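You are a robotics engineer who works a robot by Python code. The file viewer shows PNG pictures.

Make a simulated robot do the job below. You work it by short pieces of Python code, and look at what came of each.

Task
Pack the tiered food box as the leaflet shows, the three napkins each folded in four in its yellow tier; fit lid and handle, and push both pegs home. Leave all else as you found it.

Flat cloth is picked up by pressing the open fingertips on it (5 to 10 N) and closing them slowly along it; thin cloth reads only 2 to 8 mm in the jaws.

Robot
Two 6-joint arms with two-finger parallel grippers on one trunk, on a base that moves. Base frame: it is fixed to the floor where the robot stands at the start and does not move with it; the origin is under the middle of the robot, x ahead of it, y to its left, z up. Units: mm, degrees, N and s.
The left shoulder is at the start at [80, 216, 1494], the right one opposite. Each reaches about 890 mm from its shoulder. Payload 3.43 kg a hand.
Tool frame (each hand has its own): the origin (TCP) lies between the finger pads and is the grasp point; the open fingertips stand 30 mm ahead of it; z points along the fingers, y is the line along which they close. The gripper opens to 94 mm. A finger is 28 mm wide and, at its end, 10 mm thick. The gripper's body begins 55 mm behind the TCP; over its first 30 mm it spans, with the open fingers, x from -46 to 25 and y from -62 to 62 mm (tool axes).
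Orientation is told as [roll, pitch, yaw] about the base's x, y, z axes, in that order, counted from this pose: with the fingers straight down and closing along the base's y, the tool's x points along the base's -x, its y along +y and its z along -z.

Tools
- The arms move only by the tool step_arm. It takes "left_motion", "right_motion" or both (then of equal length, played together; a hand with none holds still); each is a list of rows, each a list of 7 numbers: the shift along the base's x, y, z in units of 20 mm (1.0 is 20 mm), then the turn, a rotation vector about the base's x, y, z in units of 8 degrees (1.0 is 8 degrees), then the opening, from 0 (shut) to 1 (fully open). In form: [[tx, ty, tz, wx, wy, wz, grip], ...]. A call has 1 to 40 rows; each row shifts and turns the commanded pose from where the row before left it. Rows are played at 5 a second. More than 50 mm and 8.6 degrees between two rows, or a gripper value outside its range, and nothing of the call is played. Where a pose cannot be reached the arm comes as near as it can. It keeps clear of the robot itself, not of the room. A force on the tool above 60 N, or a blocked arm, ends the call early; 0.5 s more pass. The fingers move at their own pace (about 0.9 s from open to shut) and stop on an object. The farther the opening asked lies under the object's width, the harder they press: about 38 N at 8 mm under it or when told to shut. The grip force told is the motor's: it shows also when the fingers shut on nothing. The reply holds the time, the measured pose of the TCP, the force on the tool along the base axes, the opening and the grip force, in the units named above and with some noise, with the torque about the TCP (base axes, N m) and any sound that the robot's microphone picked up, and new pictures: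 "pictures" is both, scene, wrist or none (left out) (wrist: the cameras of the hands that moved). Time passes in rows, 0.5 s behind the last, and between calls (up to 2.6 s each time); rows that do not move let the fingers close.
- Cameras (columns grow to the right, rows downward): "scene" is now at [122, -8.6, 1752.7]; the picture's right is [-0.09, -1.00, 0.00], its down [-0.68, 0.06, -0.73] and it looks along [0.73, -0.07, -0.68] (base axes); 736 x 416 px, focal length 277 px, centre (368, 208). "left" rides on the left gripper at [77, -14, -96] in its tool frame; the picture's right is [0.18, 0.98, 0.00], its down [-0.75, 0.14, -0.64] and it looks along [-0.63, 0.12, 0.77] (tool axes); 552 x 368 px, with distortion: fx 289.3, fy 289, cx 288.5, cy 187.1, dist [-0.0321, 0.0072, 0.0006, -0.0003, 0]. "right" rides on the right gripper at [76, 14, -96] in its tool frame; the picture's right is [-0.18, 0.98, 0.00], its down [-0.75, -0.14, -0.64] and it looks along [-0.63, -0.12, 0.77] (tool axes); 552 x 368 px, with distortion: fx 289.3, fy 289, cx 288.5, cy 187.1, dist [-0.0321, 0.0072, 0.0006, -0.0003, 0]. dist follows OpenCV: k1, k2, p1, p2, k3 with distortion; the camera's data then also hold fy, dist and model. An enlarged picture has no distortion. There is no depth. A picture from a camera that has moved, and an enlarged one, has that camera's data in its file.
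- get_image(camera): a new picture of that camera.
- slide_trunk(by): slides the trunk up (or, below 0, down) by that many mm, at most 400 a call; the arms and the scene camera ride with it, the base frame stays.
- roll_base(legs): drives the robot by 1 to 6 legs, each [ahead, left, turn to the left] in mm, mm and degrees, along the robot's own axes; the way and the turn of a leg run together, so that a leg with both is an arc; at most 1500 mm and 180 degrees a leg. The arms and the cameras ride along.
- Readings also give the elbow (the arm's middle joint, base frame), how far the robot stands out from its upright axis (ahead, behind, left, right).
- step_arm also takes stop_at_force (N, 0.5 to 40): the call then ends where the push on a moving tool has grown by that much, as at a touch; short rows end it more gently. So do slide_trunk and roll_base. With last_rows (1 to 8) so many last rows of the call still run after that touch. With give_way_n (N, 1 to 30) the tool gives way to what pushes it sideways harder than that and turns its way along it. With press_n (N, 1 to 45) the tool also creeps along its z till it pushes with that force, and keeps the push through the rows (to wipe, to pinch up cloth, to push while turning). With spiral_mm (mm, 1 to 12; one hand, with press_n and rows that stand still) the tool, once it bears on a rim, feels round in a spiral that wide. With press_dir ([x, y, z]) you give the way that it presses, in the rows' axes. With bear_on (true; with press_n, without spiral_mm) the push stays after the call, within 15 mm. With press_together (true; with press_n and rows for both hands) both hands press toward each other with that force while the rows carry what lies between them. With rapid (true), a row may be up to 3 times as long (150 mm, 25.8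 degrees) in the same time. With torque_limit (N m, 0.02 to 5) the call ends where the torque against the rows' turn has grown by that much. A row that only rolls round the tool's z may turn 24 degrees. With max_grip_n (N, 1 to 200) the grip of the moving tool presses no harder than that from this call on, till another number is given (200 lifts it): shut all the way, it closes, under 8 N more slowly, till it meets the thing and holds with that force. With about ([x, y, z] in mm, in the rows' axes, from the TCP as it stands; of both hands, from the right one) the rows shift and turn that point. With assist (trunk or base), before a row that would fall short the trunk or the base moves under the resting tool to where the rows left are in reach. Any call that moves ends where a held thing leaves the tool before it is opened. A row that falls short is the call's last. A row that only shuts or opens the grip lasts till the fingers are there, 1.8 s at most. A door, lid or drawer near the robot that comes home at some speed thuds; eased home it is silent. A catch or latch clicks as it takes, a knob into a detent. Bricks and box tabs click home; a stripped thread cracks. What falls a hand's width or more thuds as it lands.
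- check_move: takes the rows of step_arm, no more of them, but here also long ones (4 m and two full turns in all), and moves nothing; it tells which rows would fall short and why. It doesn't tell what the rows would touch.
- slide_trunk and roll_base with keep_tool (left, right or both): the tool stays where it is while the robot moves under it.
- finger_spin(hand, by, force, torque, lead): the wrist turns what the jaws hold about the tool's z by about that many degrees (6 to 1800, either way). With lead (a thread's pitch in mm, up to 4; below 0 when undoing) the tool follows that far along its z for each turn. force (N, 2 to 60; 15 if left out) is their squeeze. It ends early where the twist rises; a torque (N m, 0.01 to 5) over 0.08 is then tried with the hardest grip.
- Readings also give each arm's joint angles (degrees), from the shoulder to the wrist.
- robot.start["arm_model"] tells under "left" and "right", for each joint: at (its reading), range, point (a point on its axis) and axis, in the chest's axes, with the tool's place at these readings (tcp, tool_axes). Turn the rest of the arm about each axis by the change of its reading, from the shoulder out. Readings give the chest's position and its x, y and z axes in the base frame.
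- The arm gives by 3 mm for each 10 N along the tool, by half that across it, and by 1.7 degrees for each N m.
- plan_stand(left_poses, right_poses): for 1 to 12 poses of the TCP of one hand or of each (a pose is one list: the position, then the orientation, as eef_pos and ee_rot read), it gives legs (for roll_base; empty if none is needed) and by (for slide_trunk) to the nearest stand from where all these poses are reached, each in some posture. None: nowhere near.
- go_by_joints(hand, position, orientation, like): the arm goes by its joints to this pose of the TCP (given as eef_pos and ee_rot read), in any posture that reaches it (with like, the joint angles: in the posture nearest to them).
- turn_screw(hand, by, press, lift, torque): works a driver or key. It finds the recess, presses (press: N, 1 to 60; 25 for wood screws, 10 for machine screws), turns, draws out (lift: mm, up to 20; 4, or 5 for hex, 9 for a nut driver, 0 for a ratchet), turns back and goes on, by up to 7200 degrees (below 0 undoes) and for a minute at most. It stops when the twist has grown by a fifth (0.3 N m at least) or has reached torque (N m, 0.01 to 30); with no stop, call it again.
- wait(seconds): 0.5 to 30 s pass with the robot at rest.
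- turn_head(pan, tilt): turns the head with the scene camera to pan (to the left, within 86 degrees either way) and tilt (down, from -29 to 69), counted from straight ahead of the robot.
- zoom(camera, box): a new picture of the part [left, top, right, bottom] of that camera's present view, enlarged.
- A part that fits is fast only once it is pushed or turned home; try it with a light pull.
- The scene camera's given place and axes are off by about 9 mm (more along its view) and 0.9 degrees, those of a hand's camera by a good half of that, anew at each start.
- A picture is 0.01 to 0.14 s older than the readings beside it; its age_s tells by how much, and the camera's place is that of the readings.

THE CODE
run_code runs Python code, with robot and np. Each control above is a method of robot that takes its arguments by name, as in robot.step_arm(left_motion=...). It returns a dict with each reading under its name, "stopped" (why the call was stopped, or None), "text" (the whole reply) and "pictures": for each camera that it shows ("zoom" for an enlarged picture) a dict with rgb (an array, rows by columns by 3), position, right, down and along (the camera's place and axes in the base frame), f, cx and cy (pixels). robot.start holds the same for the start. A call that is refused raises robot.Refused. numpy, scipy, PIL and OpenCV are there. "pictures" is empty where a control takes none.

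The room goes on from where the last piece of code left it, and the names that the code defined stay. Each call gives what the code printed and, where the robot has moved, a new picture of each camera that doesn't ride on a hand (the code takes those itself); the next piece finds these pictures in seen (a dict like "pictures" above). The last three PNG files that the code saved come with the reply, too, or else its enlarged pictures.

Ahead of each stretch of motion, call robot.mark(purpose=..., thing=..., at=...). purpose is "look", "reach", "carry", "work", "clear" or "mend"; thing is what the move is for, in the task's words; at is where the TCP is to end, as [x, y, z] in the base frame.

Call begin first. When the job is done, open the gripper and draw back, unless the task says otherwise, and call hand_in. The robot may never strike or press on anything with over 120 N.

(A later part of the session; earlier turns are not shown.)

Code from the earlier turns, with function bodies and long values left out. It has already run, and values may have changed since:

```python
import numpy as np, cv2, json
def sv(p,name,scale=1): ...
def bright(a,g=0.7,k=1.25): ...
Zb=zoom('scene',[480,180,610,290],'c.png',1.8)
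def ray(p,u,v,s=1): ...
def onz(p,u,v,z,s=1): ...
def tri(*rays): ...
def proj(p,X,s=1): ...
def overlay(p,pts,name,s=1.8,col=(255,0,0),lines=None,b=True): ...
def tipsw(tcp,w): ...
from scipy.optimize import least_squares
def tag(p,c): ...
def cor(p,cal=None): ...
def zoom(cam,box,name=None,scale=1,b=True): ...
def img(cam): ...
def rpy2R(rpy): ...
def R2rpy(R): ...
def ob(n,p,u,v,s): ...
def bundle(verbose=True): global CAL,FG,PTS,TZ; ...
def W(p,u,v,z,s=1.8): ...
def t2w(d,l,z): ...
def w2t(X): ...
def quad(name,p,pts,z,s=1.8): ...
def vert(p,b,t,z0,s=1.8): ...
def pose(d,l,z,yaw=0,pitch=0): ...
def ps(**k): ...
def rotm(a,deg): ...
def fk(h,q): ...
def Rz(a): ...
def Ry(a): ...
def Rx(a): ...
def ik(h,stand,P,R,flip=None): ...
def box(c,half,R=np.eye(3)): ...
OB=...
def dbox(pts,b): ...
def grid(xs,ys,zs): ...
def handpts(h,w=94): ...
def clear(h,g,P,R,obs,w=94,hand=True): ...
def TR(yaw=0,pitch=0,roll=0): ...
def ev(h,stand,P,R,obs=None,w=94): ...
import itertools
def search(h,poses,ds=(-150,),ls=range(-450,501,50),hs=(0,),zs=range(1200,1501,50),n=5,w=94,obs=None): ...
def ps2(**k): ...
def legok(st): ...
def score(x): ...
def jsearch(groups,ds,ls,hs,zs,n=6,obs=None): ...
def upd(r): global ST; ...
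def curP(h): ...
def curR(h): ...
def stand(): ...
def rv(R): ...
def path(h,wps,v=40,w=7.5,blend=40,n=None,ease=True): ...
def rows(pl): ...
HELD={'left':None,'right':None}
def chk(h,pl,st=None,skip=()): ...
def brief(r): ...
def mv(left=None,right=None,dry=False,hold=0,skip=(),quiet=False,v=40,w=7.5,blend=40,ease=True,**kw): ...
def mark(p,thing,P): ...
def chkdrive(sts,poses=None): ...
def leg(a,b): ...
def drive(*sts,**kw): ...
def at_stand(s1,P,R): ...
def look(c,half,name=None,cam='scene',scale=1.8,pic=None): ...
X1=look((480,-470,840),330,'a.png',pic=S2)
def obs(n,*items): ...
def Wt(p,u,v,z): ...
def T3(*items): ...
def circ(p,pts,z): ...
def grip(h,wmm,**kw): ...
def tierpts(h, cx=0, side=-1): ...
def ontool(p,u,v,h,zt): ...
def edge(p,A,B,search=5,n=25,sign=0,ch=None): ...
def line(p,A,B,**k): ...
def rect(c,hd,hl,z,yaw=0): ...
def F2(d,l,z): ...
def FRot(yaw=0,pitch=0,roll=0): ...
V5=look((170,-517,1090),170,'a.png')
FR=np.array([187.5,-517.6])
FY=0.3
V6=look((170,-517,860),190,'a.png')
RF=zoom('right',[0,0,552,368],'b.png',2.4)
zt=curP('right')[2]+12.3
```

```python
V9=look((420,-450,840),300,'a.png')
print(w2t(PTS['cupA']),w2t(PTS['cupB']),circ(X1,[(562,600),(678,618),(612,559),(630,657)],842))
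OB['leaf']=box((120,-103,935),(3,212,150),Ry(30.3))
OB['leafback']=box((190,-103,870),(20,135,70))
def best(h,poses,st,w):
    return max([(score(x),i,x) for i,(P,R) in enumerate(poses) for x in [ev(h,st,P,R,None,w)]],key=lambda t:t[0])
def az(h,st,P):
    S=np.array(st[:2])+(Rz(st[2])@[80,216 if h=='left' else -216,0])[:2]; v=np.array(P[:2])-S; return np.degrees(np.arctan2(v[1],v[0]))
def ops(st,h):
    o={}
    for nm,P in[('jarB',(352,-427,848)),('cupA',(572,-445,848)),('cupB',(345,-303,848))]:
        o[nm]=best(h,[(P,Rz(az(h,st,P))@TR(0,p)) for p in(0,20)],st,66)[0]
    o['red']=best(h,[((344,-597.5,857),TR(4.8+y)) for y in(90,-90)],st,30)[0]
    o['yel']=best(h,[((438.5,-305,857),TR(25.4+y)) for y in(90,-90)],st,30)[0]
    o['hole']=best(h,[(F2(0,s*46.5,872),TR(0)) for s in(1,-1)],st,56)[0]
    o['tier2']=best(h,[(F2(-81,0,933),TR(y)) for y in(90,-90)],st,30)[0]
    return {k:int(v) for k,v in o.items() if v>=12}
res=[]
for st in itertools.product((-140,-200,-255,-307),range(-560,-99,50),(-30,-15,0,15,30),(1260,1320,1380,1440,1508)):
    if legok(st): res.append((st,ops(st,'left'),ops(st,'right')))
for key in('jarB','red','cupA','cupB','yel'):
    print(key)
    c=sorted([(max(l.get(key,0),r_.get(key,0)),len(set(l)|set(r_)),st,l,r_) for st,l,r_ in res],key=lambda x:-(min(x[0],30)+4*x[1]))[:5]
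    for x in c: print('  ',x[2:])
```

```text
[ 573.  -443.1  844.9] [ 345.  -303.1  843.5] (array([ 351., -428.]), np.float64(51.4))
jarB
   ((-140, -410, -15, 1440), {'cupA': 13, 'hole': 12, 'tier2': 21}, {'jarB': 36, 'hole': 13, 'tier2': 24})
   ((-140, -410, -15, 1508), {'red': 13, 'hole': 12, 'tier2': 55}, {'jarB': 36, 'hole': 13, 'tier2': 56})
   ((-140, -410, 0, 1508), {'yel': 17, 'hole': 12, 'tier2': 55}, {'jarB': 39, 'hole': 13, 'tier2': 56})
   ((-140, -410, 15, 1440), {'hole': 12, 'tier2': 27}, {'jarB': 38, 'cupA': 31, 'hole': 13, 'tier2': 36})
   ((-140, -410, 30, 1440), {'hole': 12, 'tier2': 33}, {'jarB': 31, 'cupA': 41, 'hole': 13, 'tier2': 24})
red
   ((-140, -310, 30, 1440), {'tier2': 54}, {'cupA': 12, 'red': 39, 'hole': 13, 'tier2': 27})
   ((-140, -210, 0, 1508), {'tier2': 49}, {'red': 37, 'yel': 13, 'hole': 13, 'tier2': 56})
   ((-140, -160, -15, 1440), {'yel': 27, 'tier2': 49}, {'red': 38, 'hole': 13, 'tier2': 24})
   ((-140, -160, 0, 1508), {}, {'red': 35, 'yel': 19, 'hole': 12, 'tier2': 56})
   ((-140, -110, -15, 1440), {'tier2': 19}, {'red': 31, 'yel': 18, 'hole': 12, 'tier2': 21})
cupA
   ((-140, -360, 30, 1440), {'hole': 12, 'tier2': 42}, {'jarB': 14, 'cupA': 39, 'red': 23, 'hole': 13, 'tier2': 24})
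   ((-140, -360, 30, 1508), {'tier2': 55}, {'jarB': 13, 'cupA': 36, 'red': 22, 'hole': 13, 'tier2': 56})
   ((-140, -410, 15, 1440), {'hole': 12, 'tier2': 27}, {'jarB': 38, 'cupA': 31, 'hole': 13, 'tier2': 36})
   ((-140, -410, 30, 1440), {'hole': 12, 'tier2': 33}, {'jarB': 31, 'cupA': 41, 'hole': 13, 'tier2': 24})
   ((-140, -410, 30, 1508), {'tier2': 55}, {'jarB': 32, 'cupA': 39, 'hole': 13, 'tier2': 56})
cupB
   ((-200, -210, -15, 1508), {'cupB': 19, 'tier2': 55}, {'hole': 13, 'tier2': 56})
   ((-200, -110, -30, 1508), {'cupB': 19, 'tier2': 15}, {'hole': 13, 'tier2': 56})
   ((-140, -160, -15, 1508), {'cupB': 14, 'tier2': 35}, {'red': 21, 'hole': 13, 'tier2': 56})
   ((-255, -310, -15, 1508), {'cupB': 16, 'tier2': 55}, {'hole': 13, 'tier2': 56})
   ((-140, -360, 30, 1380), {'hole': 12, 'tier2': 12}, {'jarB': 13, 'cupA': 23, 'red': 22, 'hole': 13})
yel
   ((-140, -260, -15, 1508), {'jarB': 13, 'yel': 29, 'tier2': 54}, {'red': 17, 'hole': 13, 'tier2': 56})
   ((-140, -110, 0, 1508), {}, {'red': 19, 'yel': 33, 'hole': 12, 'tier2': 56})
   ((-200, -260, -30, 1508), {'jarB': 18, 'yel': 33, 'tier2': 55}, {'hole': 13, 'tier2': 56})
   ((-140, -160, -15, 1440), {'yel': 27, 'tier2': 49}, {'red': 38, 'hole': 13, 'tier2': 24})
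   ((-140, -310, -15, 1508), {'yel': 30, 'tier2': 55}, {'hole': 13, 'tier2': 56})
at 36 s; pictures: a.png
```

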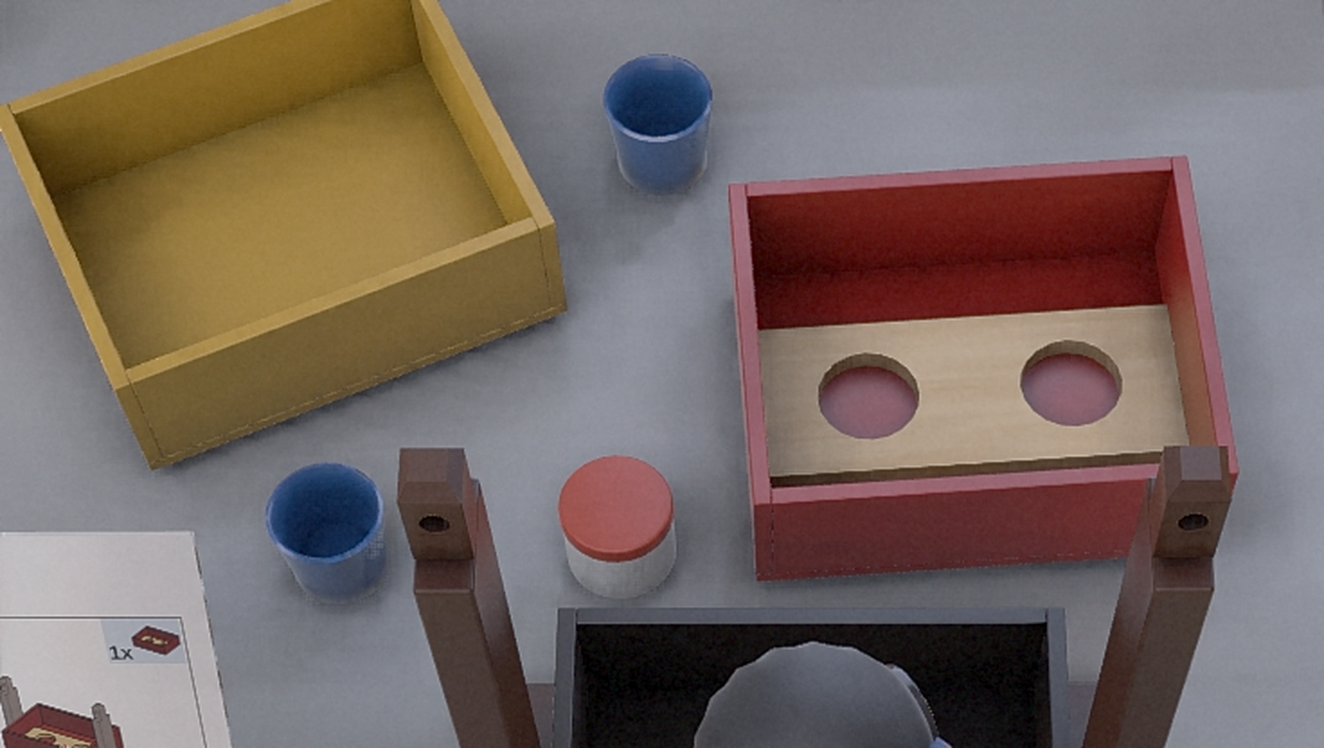

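```python
obs('cupA',(V9,658,97)); obs('cupB',(V9,325,515)); obs('jarB',(V9,615,504))
obs('rNLt',(V9,754,505)); obs('rFLt',(V9,728,184)); obs('rFRt',(V9,1187,155)); obs('yNLt',(V9,111,386)); obs('yNRt',(V9,555,224)); obs('yNLb',(V9,153,469))
obs('holeL',(V9,433,523),(V5,198,326)); obs('holeR',(V9,1192,521),(V5,1134,324),(Zb,923,102))
bundle()
for n in('cupA','cupB','jarB','rNLt','rNRt','rFRt','rFLt','yNLt','yNRt','holeL','holeR'): print(n,w2t(PTS[n]),end='; ')
print(); print('cup',circ(V9,[(604,98),(713,96),(658,54),(658,139)],845),circ(V9,[(266,516),(384,514),(325,462),(325,568)],845),'foot',circ(V9,[(617,165),(662,192),(707,163),(635,185),(690,184)],802.8))
print('red holes',circ(V9,[(818,395),(919,395),(868,352),(868,438)],822.5),circ(V9,[(1020,382),(1123,383),(1070,340),(1072,425)],822.5))
def lean(azim,p,flip=False): return Rz(azim)@TR(180 if flip else 0,p)
def ops2(st,h='right'):
    o={}
    o['jarB']=best(h,[((351,-428,848),lean(a,p)) for a,p in[(20,0),(60,15)]],st,66)
    o['cupA']=best(h,[((573,-443,848),lean(a,p)) for a,p in[(10,0),(10,20)]],st,66)
    o['cupB']=best(h,[((345,-303,846),lean(a,p)) for a,p in[(90,35),(105,35),(105,42)]],st,66)
    o['red']=best(h,[((344,-597.5,857),Rz(4.8)@TR(y,0,ro)) for y in(90,-90) for ro in(0,-12)],st,30)
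    o['yel']=best(h,[((438.5,-305,857),Rz(25.4)@TR(y,0,ro)) for y in(90,-90) for ro in(0,20,32)],st,30)
    return {k:(int(v[0]),v[1]) for k,v in o.items()}
res=[(st,ops2(st)) for st in itertools.product((-140,-170),range(-430,-329,20),(10,20,30,40),(1420,1465,1508)) if legok(st)]
for st,o in sorted(res,key=lambda x:-min(v[0] for v in x[1].values()))[:8]: print(st,o)
```

```text
scene [1.65, 4.87, -9.57, -0.83, -0.43, -0.87] sd [1.02, 1.21, 0.64, 0.06, 0.06, 0.02]
left [1.47, -3.83, 8.2, 0.27, -0.13, -0.23] sd [0.43, 0.7, 1.04, 0.13, 0.1, 0.09]
right [-9.45, 0.15, 9.81, -0.05, 0.1, 0.0] sd [0.34, 0.57, 1.05, 0.12, 0.08, 0.08]
fing [48.1 28.9 13.8] table 802.7 +- 1.6 cost 43.5
[('blackNLt', 'scene', [2.4, 0.7]), ('yNLt', 'scene', [-2.4, 1.1]), ('pegL', 'left', [0.1, 2.5]), ('baseFL', 'right', [-2.5, -0.3]), ('postLfoot', 'right', [2.3, -0.4]), ('leafBR', 'scene', [-0.1, -1.8]), ('holeL', 'scene', [1.9, -0.0])]
cupA [ 574.  -444.1  843.7]; cupB [ 344.8 -303.1  843.2]; jarB [ 351.9 -430.5  840. ]; rNLt [ 332.5 -492.8  869.8]; rNRt [ 349.1 -700.3  870.1]; rFRt [ 518.7 -688.1  868.8]; rFLt [ 501.1 -479.2  869.5]; yNLt [ 390.3 -212.1  870.9]; yNRt [ 480.4 -401.5  868.3]; holeL [ 177.3 -398.1 1101.5]; holeR [ 178.7 -636.3 1101.4]; 
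cup (array([ 572.8, -444.5]), np.float64(50.9)) (array([ 342.9, -303.6]), np.float64(53.0)) foot (array([ 575.1, -443.8]), np.float64(45.7))
red holes (array([ 421.9, -543.6]), np.float64(46.6)) (array([ 429. , -637.2]), np.float64(46.9))
(-140, -390, 30, 1508) {'jarB': (42, 1), 'cupA': (41, 1), 'cupB': (29, 2), 'red': (34, 1), 'yel': (34, 2)}
(-170, -430, 40, 1465) {'jarB': (42, 1), 'cupA': (41, 1), 'cupB': (31, 2), 'red': (31, 1), 'yel': (28, 2)}
(-140, -370, 20, 1465) {'jarB': (42, 1), 'cupA': (41, 1), 'cupB': (29, 2), 'red': (30, 1), 'yel': (25, 2)}
(-170, -430, 40, 1420) {'jarB': (42, 1), 'cupA': (46, 0), 'cupB': (31, 2), 'red': (31, 1), 'yel': (25, 2)}
(-170, -430, 40, 1508) {'jarB': (42, 1), 'cupA': (29, 1), 'cupB': (31, 2), 'red': (31, 1), 'yel': (25, 2)}
(-140, -410, 30, 1420) {'jarB': (42, 1), 'cupA': (46, 0), 'cupB': (34, 2), 'red': (24, 1), 'yel': (33, 2)}
(-140, -410, 30, 1465) {'jarB': (42, 1), 'cupA': (41, 1), 'cupB': (34, 2), 'red': (24, 1), 'yel': (35, 2)}
(-140, -410, 30, 1508) {'jarB': (42, 1), 'cupA': (37, 1), 'cupB': (34, 2), 'red': (24, 1), 'yel': (29, 2)}
at 36 s; pictures: none, as the robot has not moved
```

```python
HELD['right']=None
SX=(-148,-392,30)
mark('clear','black tier',(80,-810,1170))
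r=grip('right',34)
Pr,Rr=at_stand(SX,(340,-450,1170),lean(30,32)); print(Pr)
wr=[(F2(-81,0,930),FRot(90),34,30),((60,-640,1010),TR(50,5),50),(Pr,Rr,66)]
wl=[((20,-300,1015),None,None,12),(F2(-95,-20,985),FRot(0),None),(F2(0.7,-46.5,950),FRot(0),None,30),(F2(0.7,-46.5,895),FRot(0),None,20)]
def hands(PL):
    def pts(h,x):
        p,r_=handpts(h,x[2]*94); g=max(ik(h,stand(),x[0],x[1]),key=lambda s:s[1])[2]; t=np.linspace(0,1,8)[:,None]
        return np.vstack([p@x[1].T+x[0],g['F']+(g['W']-g['F'])*t]),np.r_[r_,np.full(8,45)]
    m=[]
    for a,b in zip(PL['left'],PL['right']):
        (p,r1),(q,r2)=pts('left',a),pts('right',b); m.append((np.linalg.norm(p[:,None]-q[None],axis=2)-r1[:,None]-r2[None]).min())
    return round(min(m)),int(np.argmin(m))
PL=mv(left=wl,right=wr,dry=True); print(hands(PL))
```

```text
t37 
 l P[  11.2 -266.7 1019.9] rot[-0.  -0.1 -0.8] F[ 0.6  0.8 -1. ] T[-0.16, 0.16, -0.07] w50.0 g22
 r P[ 107.  -519.1  873.2] rot[-0.2  0.1 90.3] F[-0.8  0.9  1.3] T[-0.19, -0.12, 0.14] w34.0 g0
 stand [-307.4 -513.4   -0.7 1507.8] ["right joints allow a turn about the tool's z of: [230.0, -110.0]"]
[  82.9 -812.1 1170. ]
left rows 17 clear (12, 'postR', 15) margin 5 D 639 qend [-32.0, 25.0, 0.0, 55.0, 0.0, -79.0, 33.0]
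right rows 17 clear (40, 'postR', 8) margin 1 D 585 qend [21.0, -11.0, 0.0, 146.0, 11.0, -105.0, -15.0]
every row is in reach
(41, 10)
at 37 s; pictures: scene
```

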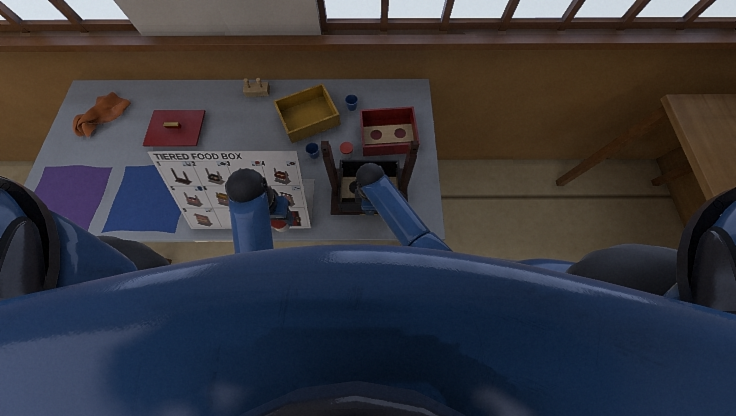

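```python
Pr,Rr=at_stand(SX,(385,-440,1175),lean(30,28)); wr[-1]=(Pr,Rr,66)
mark('carry','jar',F2(0,-46.5,872))
r=mv(left=wl,right=wr)
LE=zoom('left',[0,0,552,368],'a.png',2.4)
V10=look((187,-517,850),150,'b.png')
```

```text
left rows 17 clear (12, 'postR', 15) margin 5 D 639 qend [-32.0, 25.0, 0.0, 55.0, 0.0, -79.0, 33.0]
right rows 17 clear (38, 'postR', 8) margin 4 D 585 qend [19.0, 0.0, 0.0, 138.0, 10.0, -111.0, -14.0]
t41 
 l P[ 188.6 -564.   895.8] rot[ 0.2 -0.1  0.3] F[-0.8  0.6 -2.1] T[-0.25, -0.07, -0.08] w50.0 g22
 r P[ 126.4 -826.2 1175. ] rot[ -0.3 -27.9  -0.6] F[-0.7  2.3 -0.8] T[-0.34, -0.08, -0.09] w65.1 g0
 stand [-307.4 -513.4   -0.7 1507.8] ["left joints allow a turn about the tool's z of: [200.0, -140.0]", "right joints allow a turn about the tool's z of: [180.0, -150.0]"]
at 41 s; pictures: scene, a.png, b.png
```

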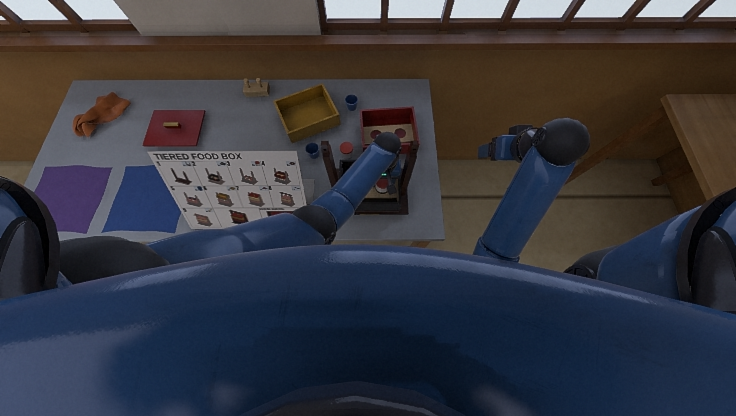

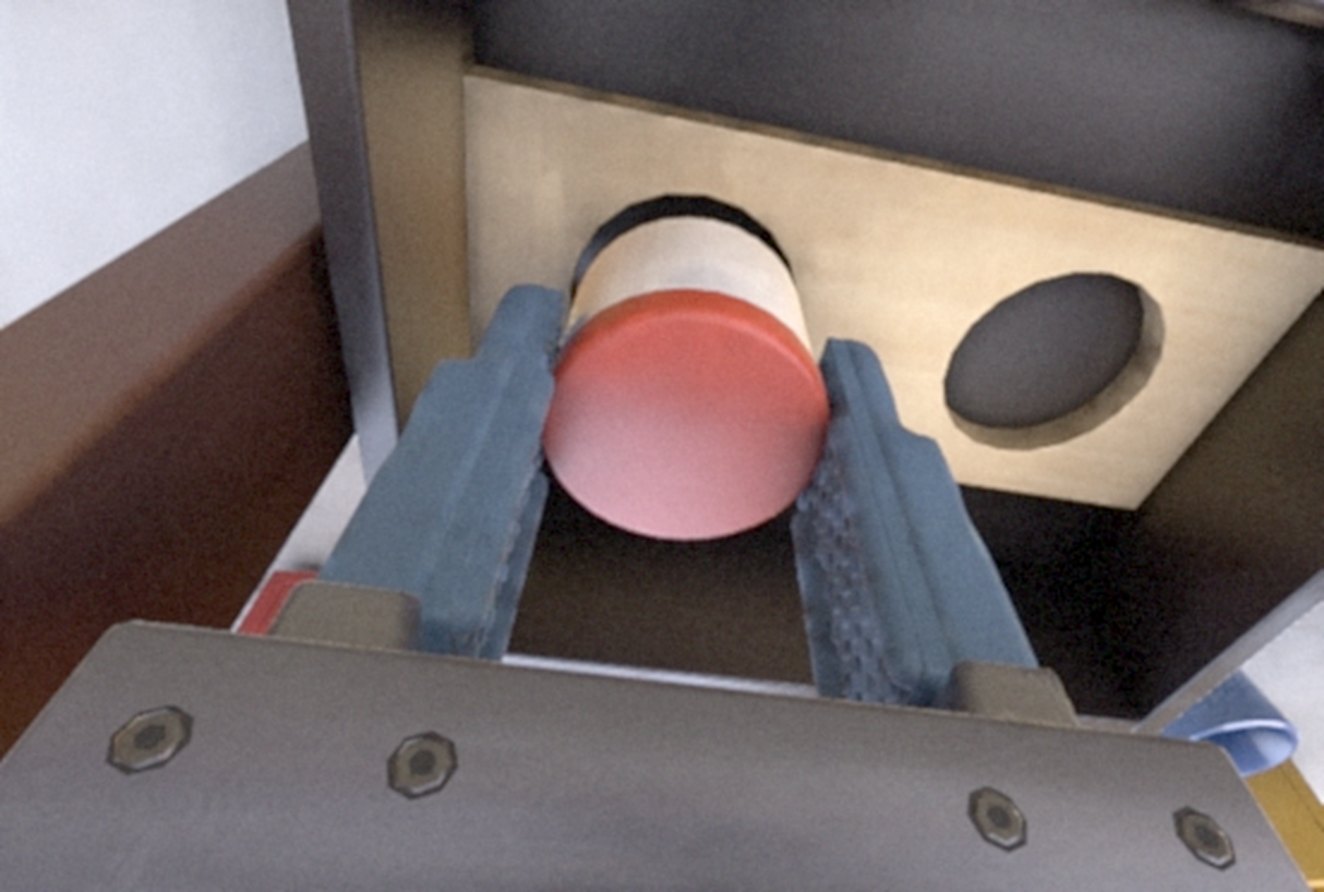

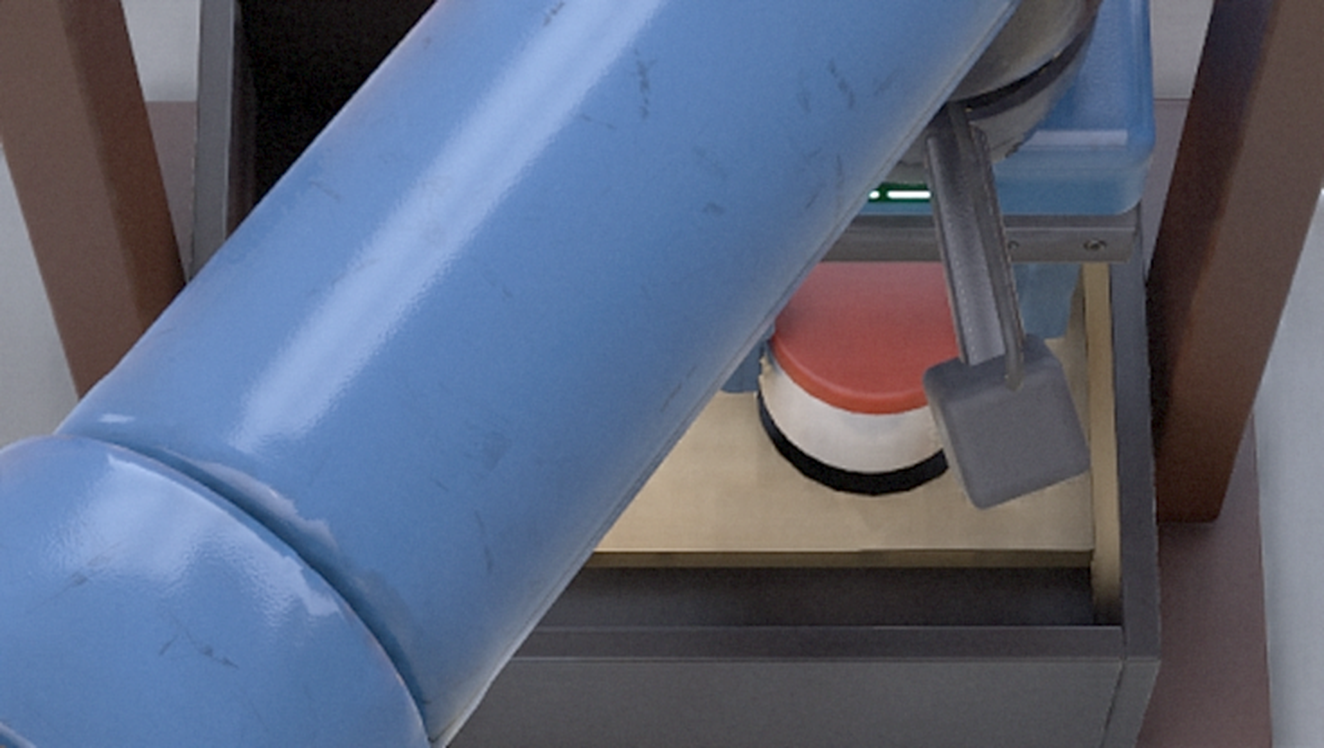

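```python
for z in(835,837):
    print(z,'hole R',circ(LE,[(571,296),(583,255),(607,222),(645,199),(685,194),(725,199),(760,222),(786,255)],z),circ(V10,[(757,400),(775,445),(822,484),(875,495),(915,488),(945,472)],z),'hole L',circ(LE,[(944,385),(960,335),(1030,285),(1110,272),(1152,295),(1165,335),(1120,405),(1020,449),(965,438)],z))
zb=curP('left')[2]-45
print('jar',circ(LE,[(574,305),(590,265),(630,231),(690,216),(745,228),(785,265),(800,300)],zb),circ(V10,[(760,385),(780,430),(820,462),(875,473),(915,465),(940,450)],zb))
print(T3((LE,464,76),(V10,1093,550)))
```

```text
835 hole R (array([ 190.2, -564.4]), np.float64(54.1)) (array([ 190.7, -564.9]), np.float64(53.0)) hole L (array([ 189.5, -468.5]), np.float64(53.9))
837 hole R (array([ 189.2, -564.6]), np.float64(53.3)) (array([ 189.7, -564.8]), np.float64(52.9)) hole L (array([ 188.5, -470. ]), np.float64(53.2))
jar (array([ 187.4, -563.9]), np.float64(50.5)) (array([ 187.5, -563.5]), np.float64(49.6))
(array([ 147.9, -613.8,  842.1]), [0.1, 0.1])
at 41 s; pictures: none, as the robot has not moved
```

```python
p=curP('left')+[1.0,-0.8,0]
r=mv(left=[(p+[0,0,-6],None,None),(p+[0,0,-28],None,None)],v=4,ease=False,blend=0,stop_at_force=7,quiet=True)
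```

```text
t43 STOPPED: stopped in row 8 (left hand): the force on the tool changed by as much as was asked; the commanded pose now lies on the row's line, as far along as the tool got 
 l P[ 190.8 -565.7  875.8] rot[0.2 0.  0.2] F[ 0.3  1.  -1.4] T[-0.32, 0.05, 0.0] w50.0 g22
 r P[ 127.5 -826.4 1174.2] rot[ -0.3 -27.8  -0.6] F[-0.4  1.2  0.3] T[-0.39, -0.1, 0.07] w65.1 g0
 stand [-306.1 -513.9   -0.7 1507.7] ["left joints allow a turn about the tool's z of: [200.0, -140.0]", "stopped in row 8 (left hand): the force on the tool changed by as much as was asked; the commanded pose now lies on the row's line, as far along as the tool got"]
at 43 s; pictures: scene
```

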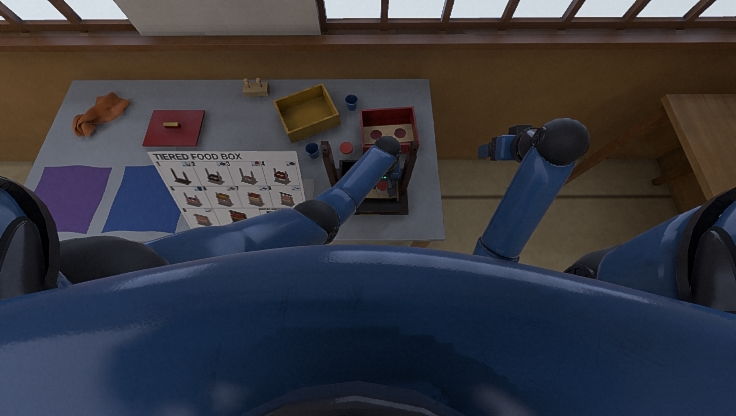

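```python
LF=zoom('left',[100,40,460,280],'a.png',2.0)
HELD['left']=None
Pl,Rl=at_stand(SX,(-90,20,1010),TR(30)); print(Pl)
mark('clear','jar',Pl)
r=grip('left',57)
p=curP('left')
r=mv(left=[(p+[0,0,65],None,None,25),(F2(-110,10,975),None,60),((-10,-330,1005),None,None),(Pl,Rl,None)])
V11=look((187,-517,850),170,'b.png')
```

```text
[ -46.1 -189.  1010. ]
t44 
 l P[ 189.5 -564.8  875.5] rot[ 0.2 -0.1  0.3] F[-0.7  1.  -0.8] T[-0.33, -0.01, -0.06] w57.0 g0
 r P[ 126.4 -826.1 1174.7] rot[ -0.3 -27.9  -0.6] F[1.  1.4 0.2] T[-0.31, 0.23, 0.11] w65.1 g0
 stand [-307.3 -513.6   -0.7 1507.8] ["left joints allow a turn about the tool's z of: [200.0, -140.0]"]
left rows 16 clear (11, 'postR', 0) margin 8 D 652 qend [32.0, -23.0, 0.0, 129.0, -0.0, -107.0, -32.0]
t47 
 l P[ -37.1 -226.6 1008.9] rot[ 0.   0.2 -0.3] F[-0.5  0.2 -1.1] T[-0.15, -0.11, -0.04] w59.9 g0
 r P[ 126.1 -825.9 1174.8] rot[ -0.3 -27.9  -0.6] F[0.7 1.2 0.1] T[-0.31, 0.09, 0.09] w65.1 g0
 stand [-307.7 -513.4   -0.7 1507.8] ["left hand out of reach, approached as far as the arm can: row 15 (row 15: the arm would meet the robot's body; short by 21.0 mm and 0.0 degrees)", "left joints allow a turn about the tool's z of: [150.0, -190.0]"]
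at 47 s; pictures: scene, a.png, b.png
```

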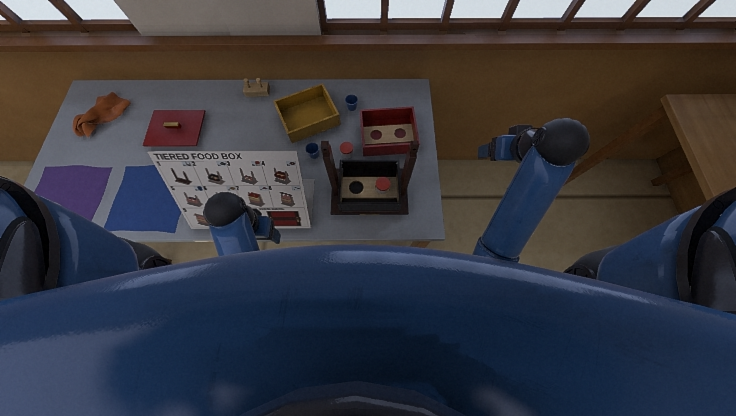

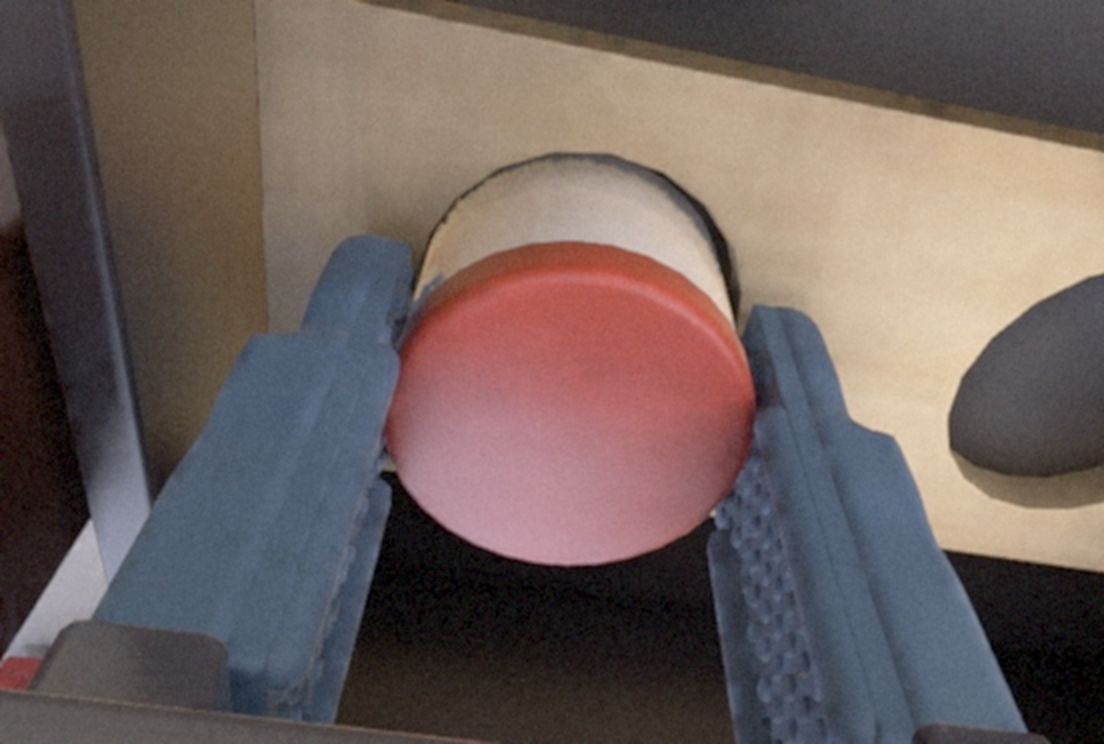

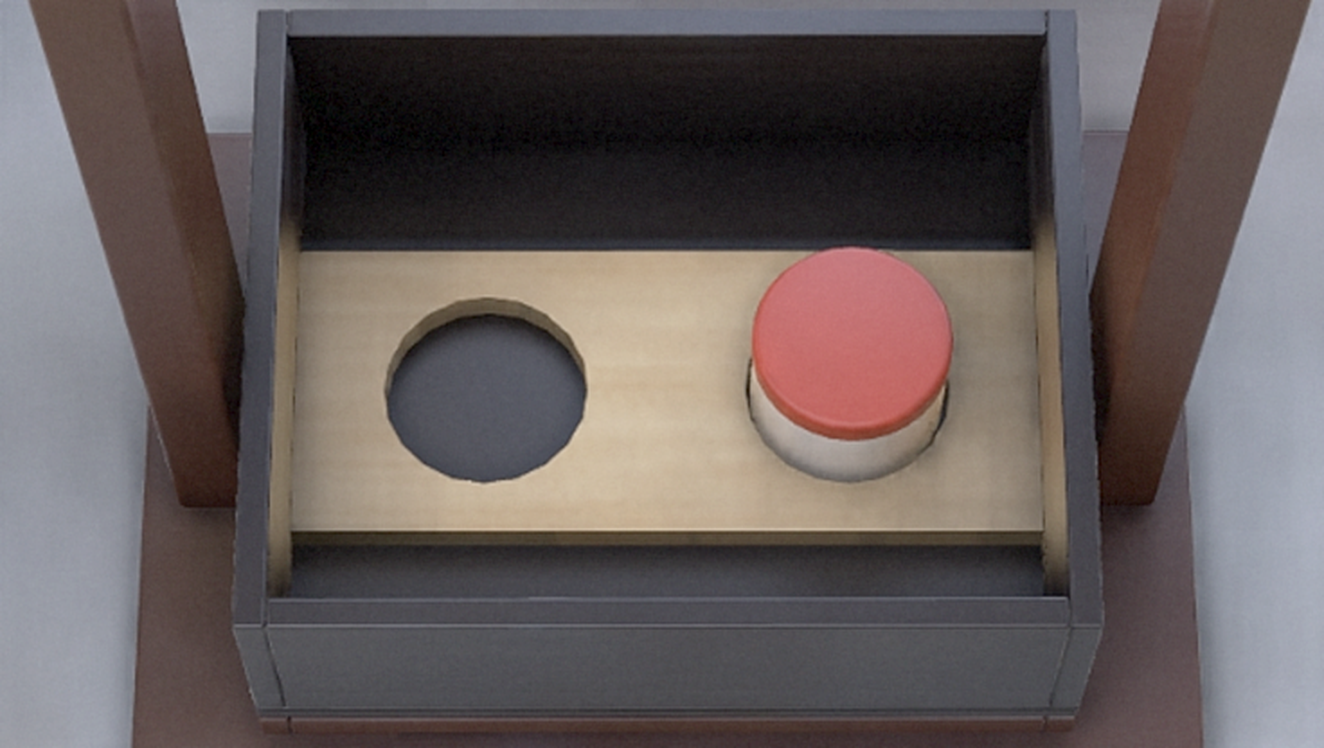

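```python
def fitrect(p,pts,a=208.8,b=168.8):
    "top corners FL(near-left),NR,FR,far-left -> centre, yaw, z"
    def f(x):
        C=[np.r_[x[:2],x[3]]+Rz(x[2])@[sd*b/2,sl*a/2,0] for sd,sl in[(-1,1),(-1,-1),(1,-1),(1,1)]]
        s=1.8 if p['cam']=='scene' else 2.4
        return np.concatenate([proj(cor(p),t2w(*c),s)[0]-uv for c,uv in zip(C,pts) if uv is not None])
    s=least_squares(f,[190,-517,0,890]); return s.x.round(2).tolist(),s.fun.round(1)
print(fitrect(V11,[(233,625),(1103,625),(1076,10),(257,10)]))
for z in(883.5,885.5): print([Wt(V11,u,v,z) for u,v in[(233,625),(1103,625),(1076,10),(257,10)]])
print('holeL',circ(V11,[(385,390),(588,390),(485,297),(485,483),(412,325),(560,325),(412,455),(560,455)],838.5))
print('red on table',fitrect(V9,[(754,505),None,(1187,155),(728,184)]))
chkdrive([SX])
_mv=mv
def mv(left=None,right=None,dry=False,force=False,**kw):
    if not dry and not force:
        k={x:kw[x] for x in('v','w','blend','ease') if x in kw}; W_={h:x for h,x in(('left',left),('right',right)) if x is not None}
        N=max(len(path(h,x,**k))-1 for h,x in W_.items())
        t=robot.check_move(**{h+'_motion':rows(path(h,x,n=N,**k)) for h,x in W_.items()})['text']
        if 'every row is in reach' not in t: print(t); raise RuntimeError('not moved')
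    return _mv(left,right,dry,**kw)
for P in[(600,-200),(620,-400),(640,0),(600,-520)]:
    print(P,end=' ')
    for kk in('left_poses','right_poses'):
        rr=robot.plan_stand(**{kk:[pose(*P,850)]}); lg=rr['legs']
        if lg:
            s=np.array(stand()[:3])
            for a,b,t in lg: s[:2]+=(Rz(s[2])@[a,b,0])[:2]; s[2]+=t
            print(s.round(),rr['by'],end=' | ')
    print()
```

```text
([188.26, -517.99, 0.23, 886.49], array([-0. ,  0.8, -0.4,  0.5, -0.7, -1. ,  1.1, -0.5]))
[array([ 104.8, -413.6,  883.5]), array([ 105.6, -623.2,  883.5]), array([ 274.5, -622.6,  883.5]), array([ 273.8, -412.6,  883.5])]
[array([ 104. , -413.8,  885.5]), array([ 104.8, -622.9,  885.5]), array([ 273.4, -622.3,  885.5]), array([ 272.7, -412.9,  885.5])]
holeL (array([ 188. , -471.2]), np.float64(53.1))
red on table ([423.55, -590.19, 4.61, 872.11], array([-0.,  0., -0., -0.,  0., -0.]))
left drive clear (152, 'leaf', 0, np.float64(0.36)) ends [ -61.4   -7.2 1008.9] [-0.   0.2 30.4]
right drive clear (50, 'tenR', 0, np.float64(0.36)) ends [ 384.5 -439.7 1174.8] [ -0.3 -27.9  30.1]
(600, -200) [-156. -365.  -31.] -300.0 | [-156. -365.   59.] -300.0 | 
(620, -400) [ 362. -971.   -1.] -100.0 | [-156. -365.   59.] -200.0 | 
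(640, 0) [-155. -290.  -31.] -400.0 | [-153. -140.   89.] -300.0 | 
(600, -520) [ 362. -971.   -1.] 0.0 | [-157. -440.   29.] -300.0 |
at 47 s; pictures: scene
```

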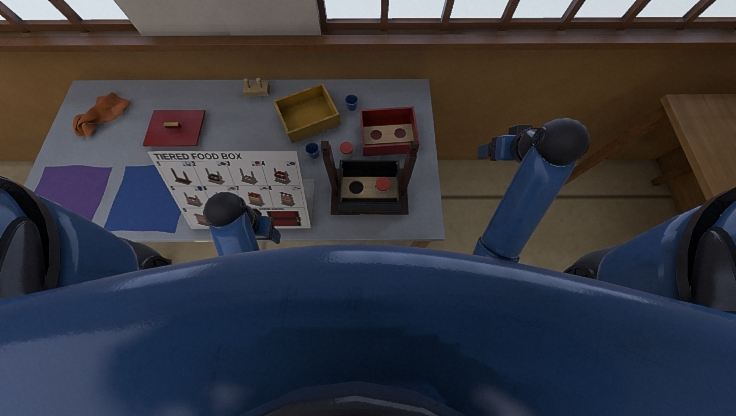

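```python
FR=np.array([188.3,-517.9]); FY=0.25
mark('reach','jar',(352,-430,848))
r=drive(SX)
RJ=lean(60,15)
wr=[((360,-440,1050),lean(45,18),66),((352,-430.5,900),RJ,66,30)]
mv(right=wr,dry=True)
```

```text
t50 
 l P[ -63.4   -6.8 1008.1] rot[-0.1  0.2 29.9] F[-0.1  0.3 -0.8] T[-0.19, 0.03, 0.12] w59.9 g0
 r P[ 379.6 -442.9 1174.6] rot[ -0.4 -27.8  29.7] F[-0.1 -0.3  1.1] T[-0.06, -0.09, 0.09] w65.1 g0
 stand [-152.4 -390.8   29.6 1507.7] 
right rows 10 clear (50, 'tenL', 9) margin 4 D 513 qend [18.0, -7.0, 0.0, 96.0, 11.0, -79.0, -50.0]
every row is in reach
at 50 s; pictures: scene
```

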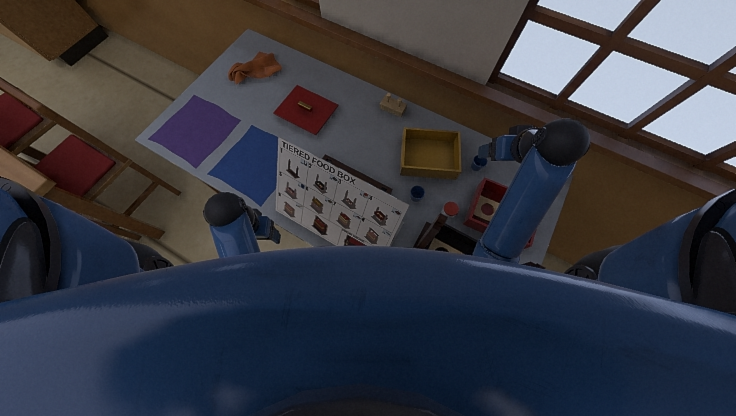

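```python
S4=tag(seen['scene'],'scene')
print('chair feet',w2t(W(S4,180,193,0,1)),w2t(W(S4,163,237,0,1)))
wr=[((362,-440,1050),lean(45,8),66),((352,-430.5,965),TR(60),68),((352,-430.5,900),None,68,30)]
r=mv(right=wr)
RG=zoom('right',[0,0,552,368],'a.png',2.4)
U1=look((380,-300,830),260,'b.png')
```

```text
chair feet [ -82.4 1138.3    0. ] [-367.  1013.9   -0. ]
right rows 10 clear (25, 'tenL', 9) margin 4 D 531 qend [11.0, -1.0, 0.0, 91.0, -0.0, -90.0, -42.0]
t52 
 l P[ -63.7   -8.1 1008.6] rot[-0.1  0.2 29.9] F[-0.3 -0.1 -0.2] T[-0.06, -0.01, 0.13] w59.9 g0
 r P[ 351.4 -432.2  899.8] rot[ 0.  -0.1 60. ] F[-0.4 -0.2  1.8] T[0.04, -0.03, 0.2] w68.1 g0
 stand [-153.1 -392.5   29.6 1507.8] ["right joints allow a turn about the tool's z of: [210.0, -130.0]"]
at 52 s; pictures: scene, a.png, b.png
```

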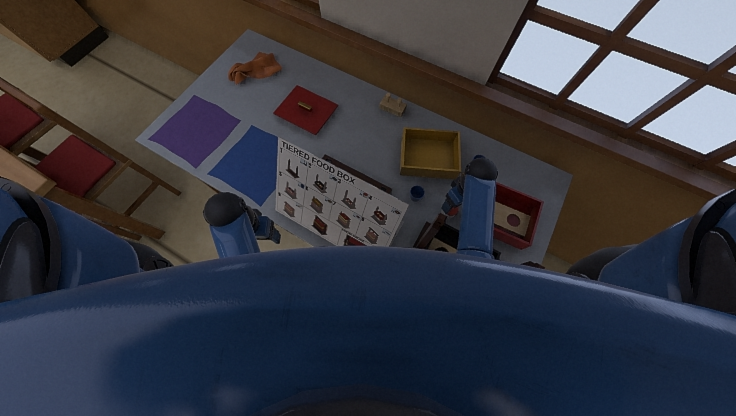

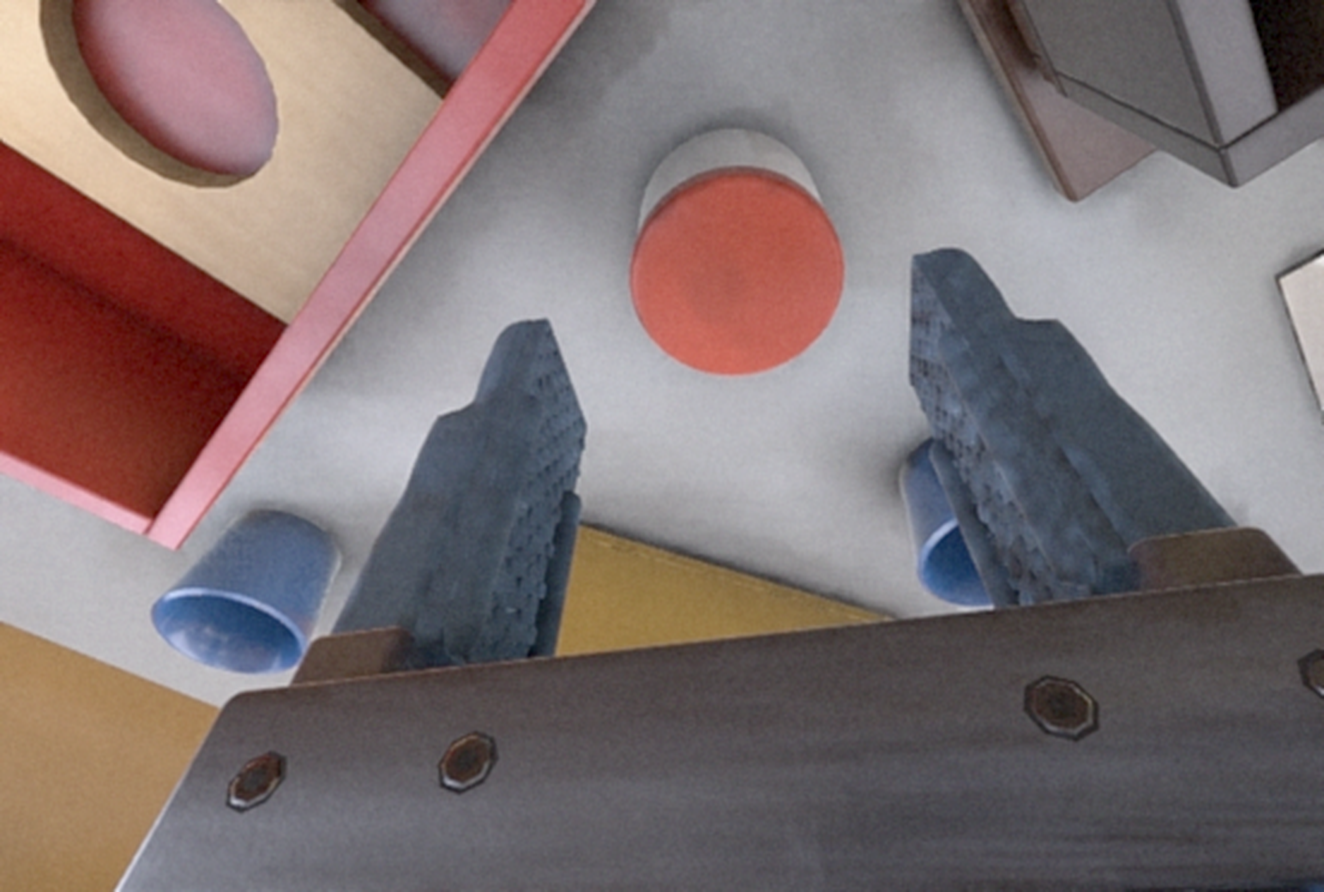

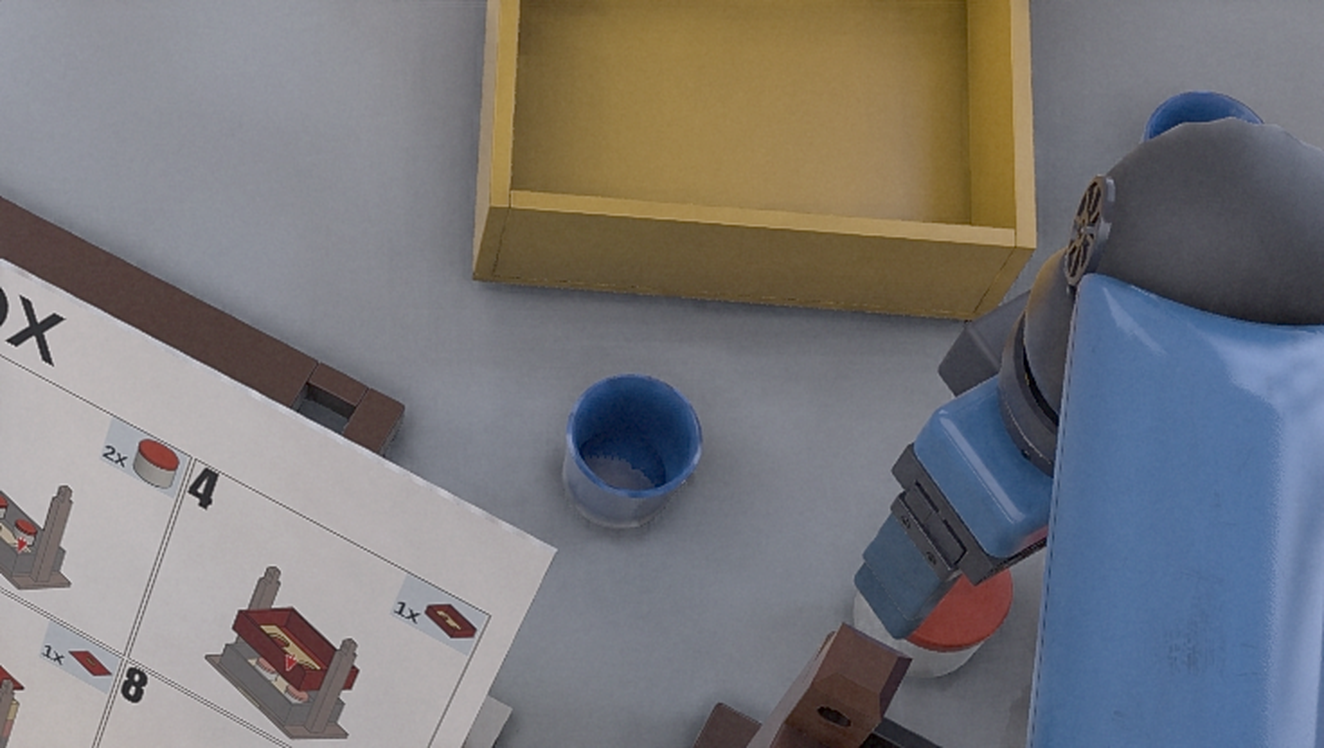

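```python
c,dm=circ(RG,[(630,272),(844,270),(735,375),(660,345),(812,343)],841); c2=circ(RG,[(735,127),(655,175),(812,178),(690,138),(785,145)],802.8); print(c,dm,c2)
print('black rear-left',Wt(RG,1234,187,886),F2(84.4,104.4,886))
c=(c+c2[0])/2
r=mv(right=[((*c,880),None,None),((*c,848),None,64)],v=18,quiet=True)
r=grip('right',0,max_grip_n=25)
RH=zoom('right',[100,40,460,280],'a.png',2.4)
HELD['right']=grid([-25,25],[-25,25],[10,45])
OB['black']=box(F2(0,0,846),(84.5,104.5,40),Rz(FY))
wr=[((*c,945),None,None,30),((300,-500,960),TR(25),None),(F2(20,20,955),FRot(0),None,30),(F2(0,46.7,940),FRot(0),None,20),(F2(0,46.7,897),FRot(0),None,20)]
PL=mv(right=wr,dry=True,skip=('black',),blend=25)
```

```text
[ 350.6 -430.8] 50.4 (array([ 349.9, -431.3]), np.float64(48.4))
black rear-left [ 272.6 -413.3  886. ] [ 272.2 -413.1  886. ]
t54 
 l P[ -63.7   -8.  1008.5] rot[-0.1  0.2 29.9] F[-0.4 -0.2 -0.2] T[-0.04, -0.01, 0.14] w59.9 g0
 r P[ 350.3 -431.   848.6] rot[ 0.  -0.1 59.9] F[1.1 1.3 1. ] T[-0.2, -0.05, 0.2] w65.1 g0
 stand [-153.1 -392.4   29.6 1507.8] ["right joints allow a turn about the tool's z of: [210.0, -130.0]"]
t55 
 l P[ -63.8   -8.1 1008.6] rot[-0.1  0.2 29.9] F[-0.4 -0.2 -0.2] T[-0.03, -0.01, 0.13] w59.9 g0
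 r P[ 350.3 -431.   848.5] rot[ 0.1  0.  59.9] F[ 0.8  1.6 -0.2] T[-0.17, -0.04, -0.03] w50.0 g22
 stand [-153.2 -392.4   29.6 1507.7] ["right joints allow a turn about the tool's z of: [210.0, -130.0]"]
right rows 16 clear (13, 'postL', 14) margin 15 D 571 qend [7.0, -27.0, 0.0, 112.0, -0.0, -85.0, 23.0]
every row is in reach
at 55 s; pictures: scene, a.png
```

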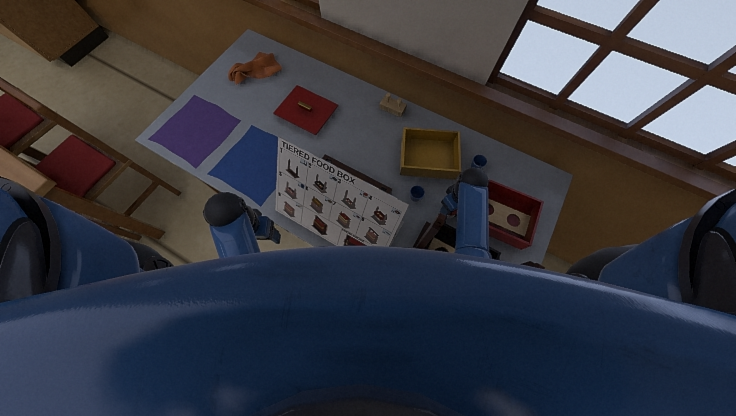

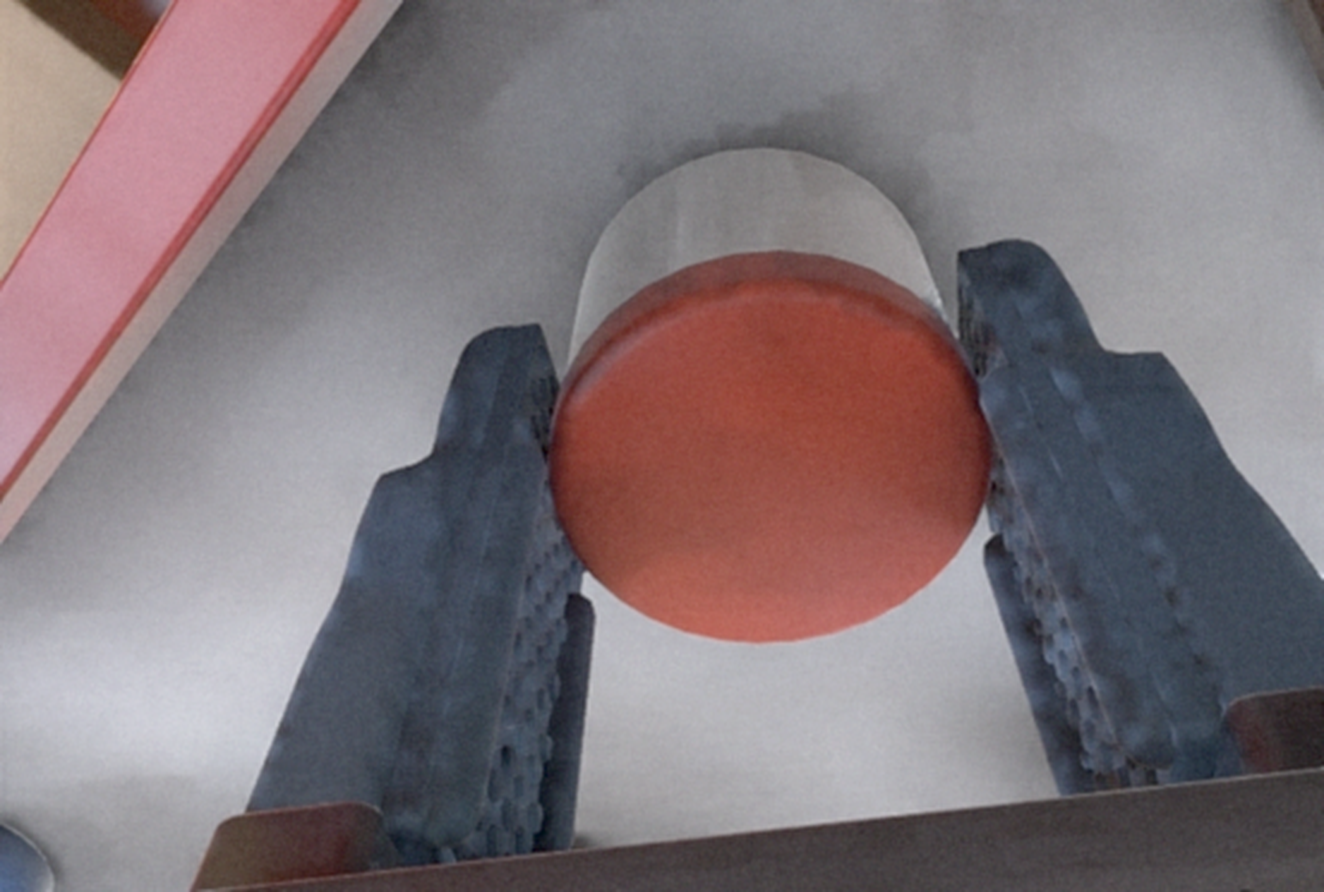

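```python
print(circ(RH,[(551,470),(992,455),(770,642),(620,600),(920,592)],841),circ(RH,[(760,148),(600,238),(912,230),(670,172),(850,172)],802.8))
mark('carry','jar',F2(0,46.7,874))
r=mv(right=wr,skip=('black',),blend=25)
RI=zoom('right',[0,0,552,368],'a.png',2.4)
```

```text
(array([ 351.4, -430.2]), np.float64(50.5)) (array([ 351.2, -430.6]), np.float64(50.2))
right rows 16 clear (13, 'postL', 14) margin 15 D 571 qend [7.0, -27.0, 0.0, 112.0, -0.0, -85.0, 23.0]
t59 
 l P[ -63.8   -8.1 1008.6] rot[-0.1  0.2 29.9] F[-1.2  0.2 -0.5] T[-0.08, -0.14, 0.13] w59.9 g0
 r P[ 187.8 -470.8  896.5] rot[ 0.  -0.1  0.5] F[-0.7 -0.4  0.3] T[-0.08, -0.16, 0.05] w50.0 g22
 stand [-153.1 -392.5   29.6 1507.8] ["right joints allow a turn about the tool's z of: [150.0, -190.0]"]
at 59 s; pictures: scene, a.png
```

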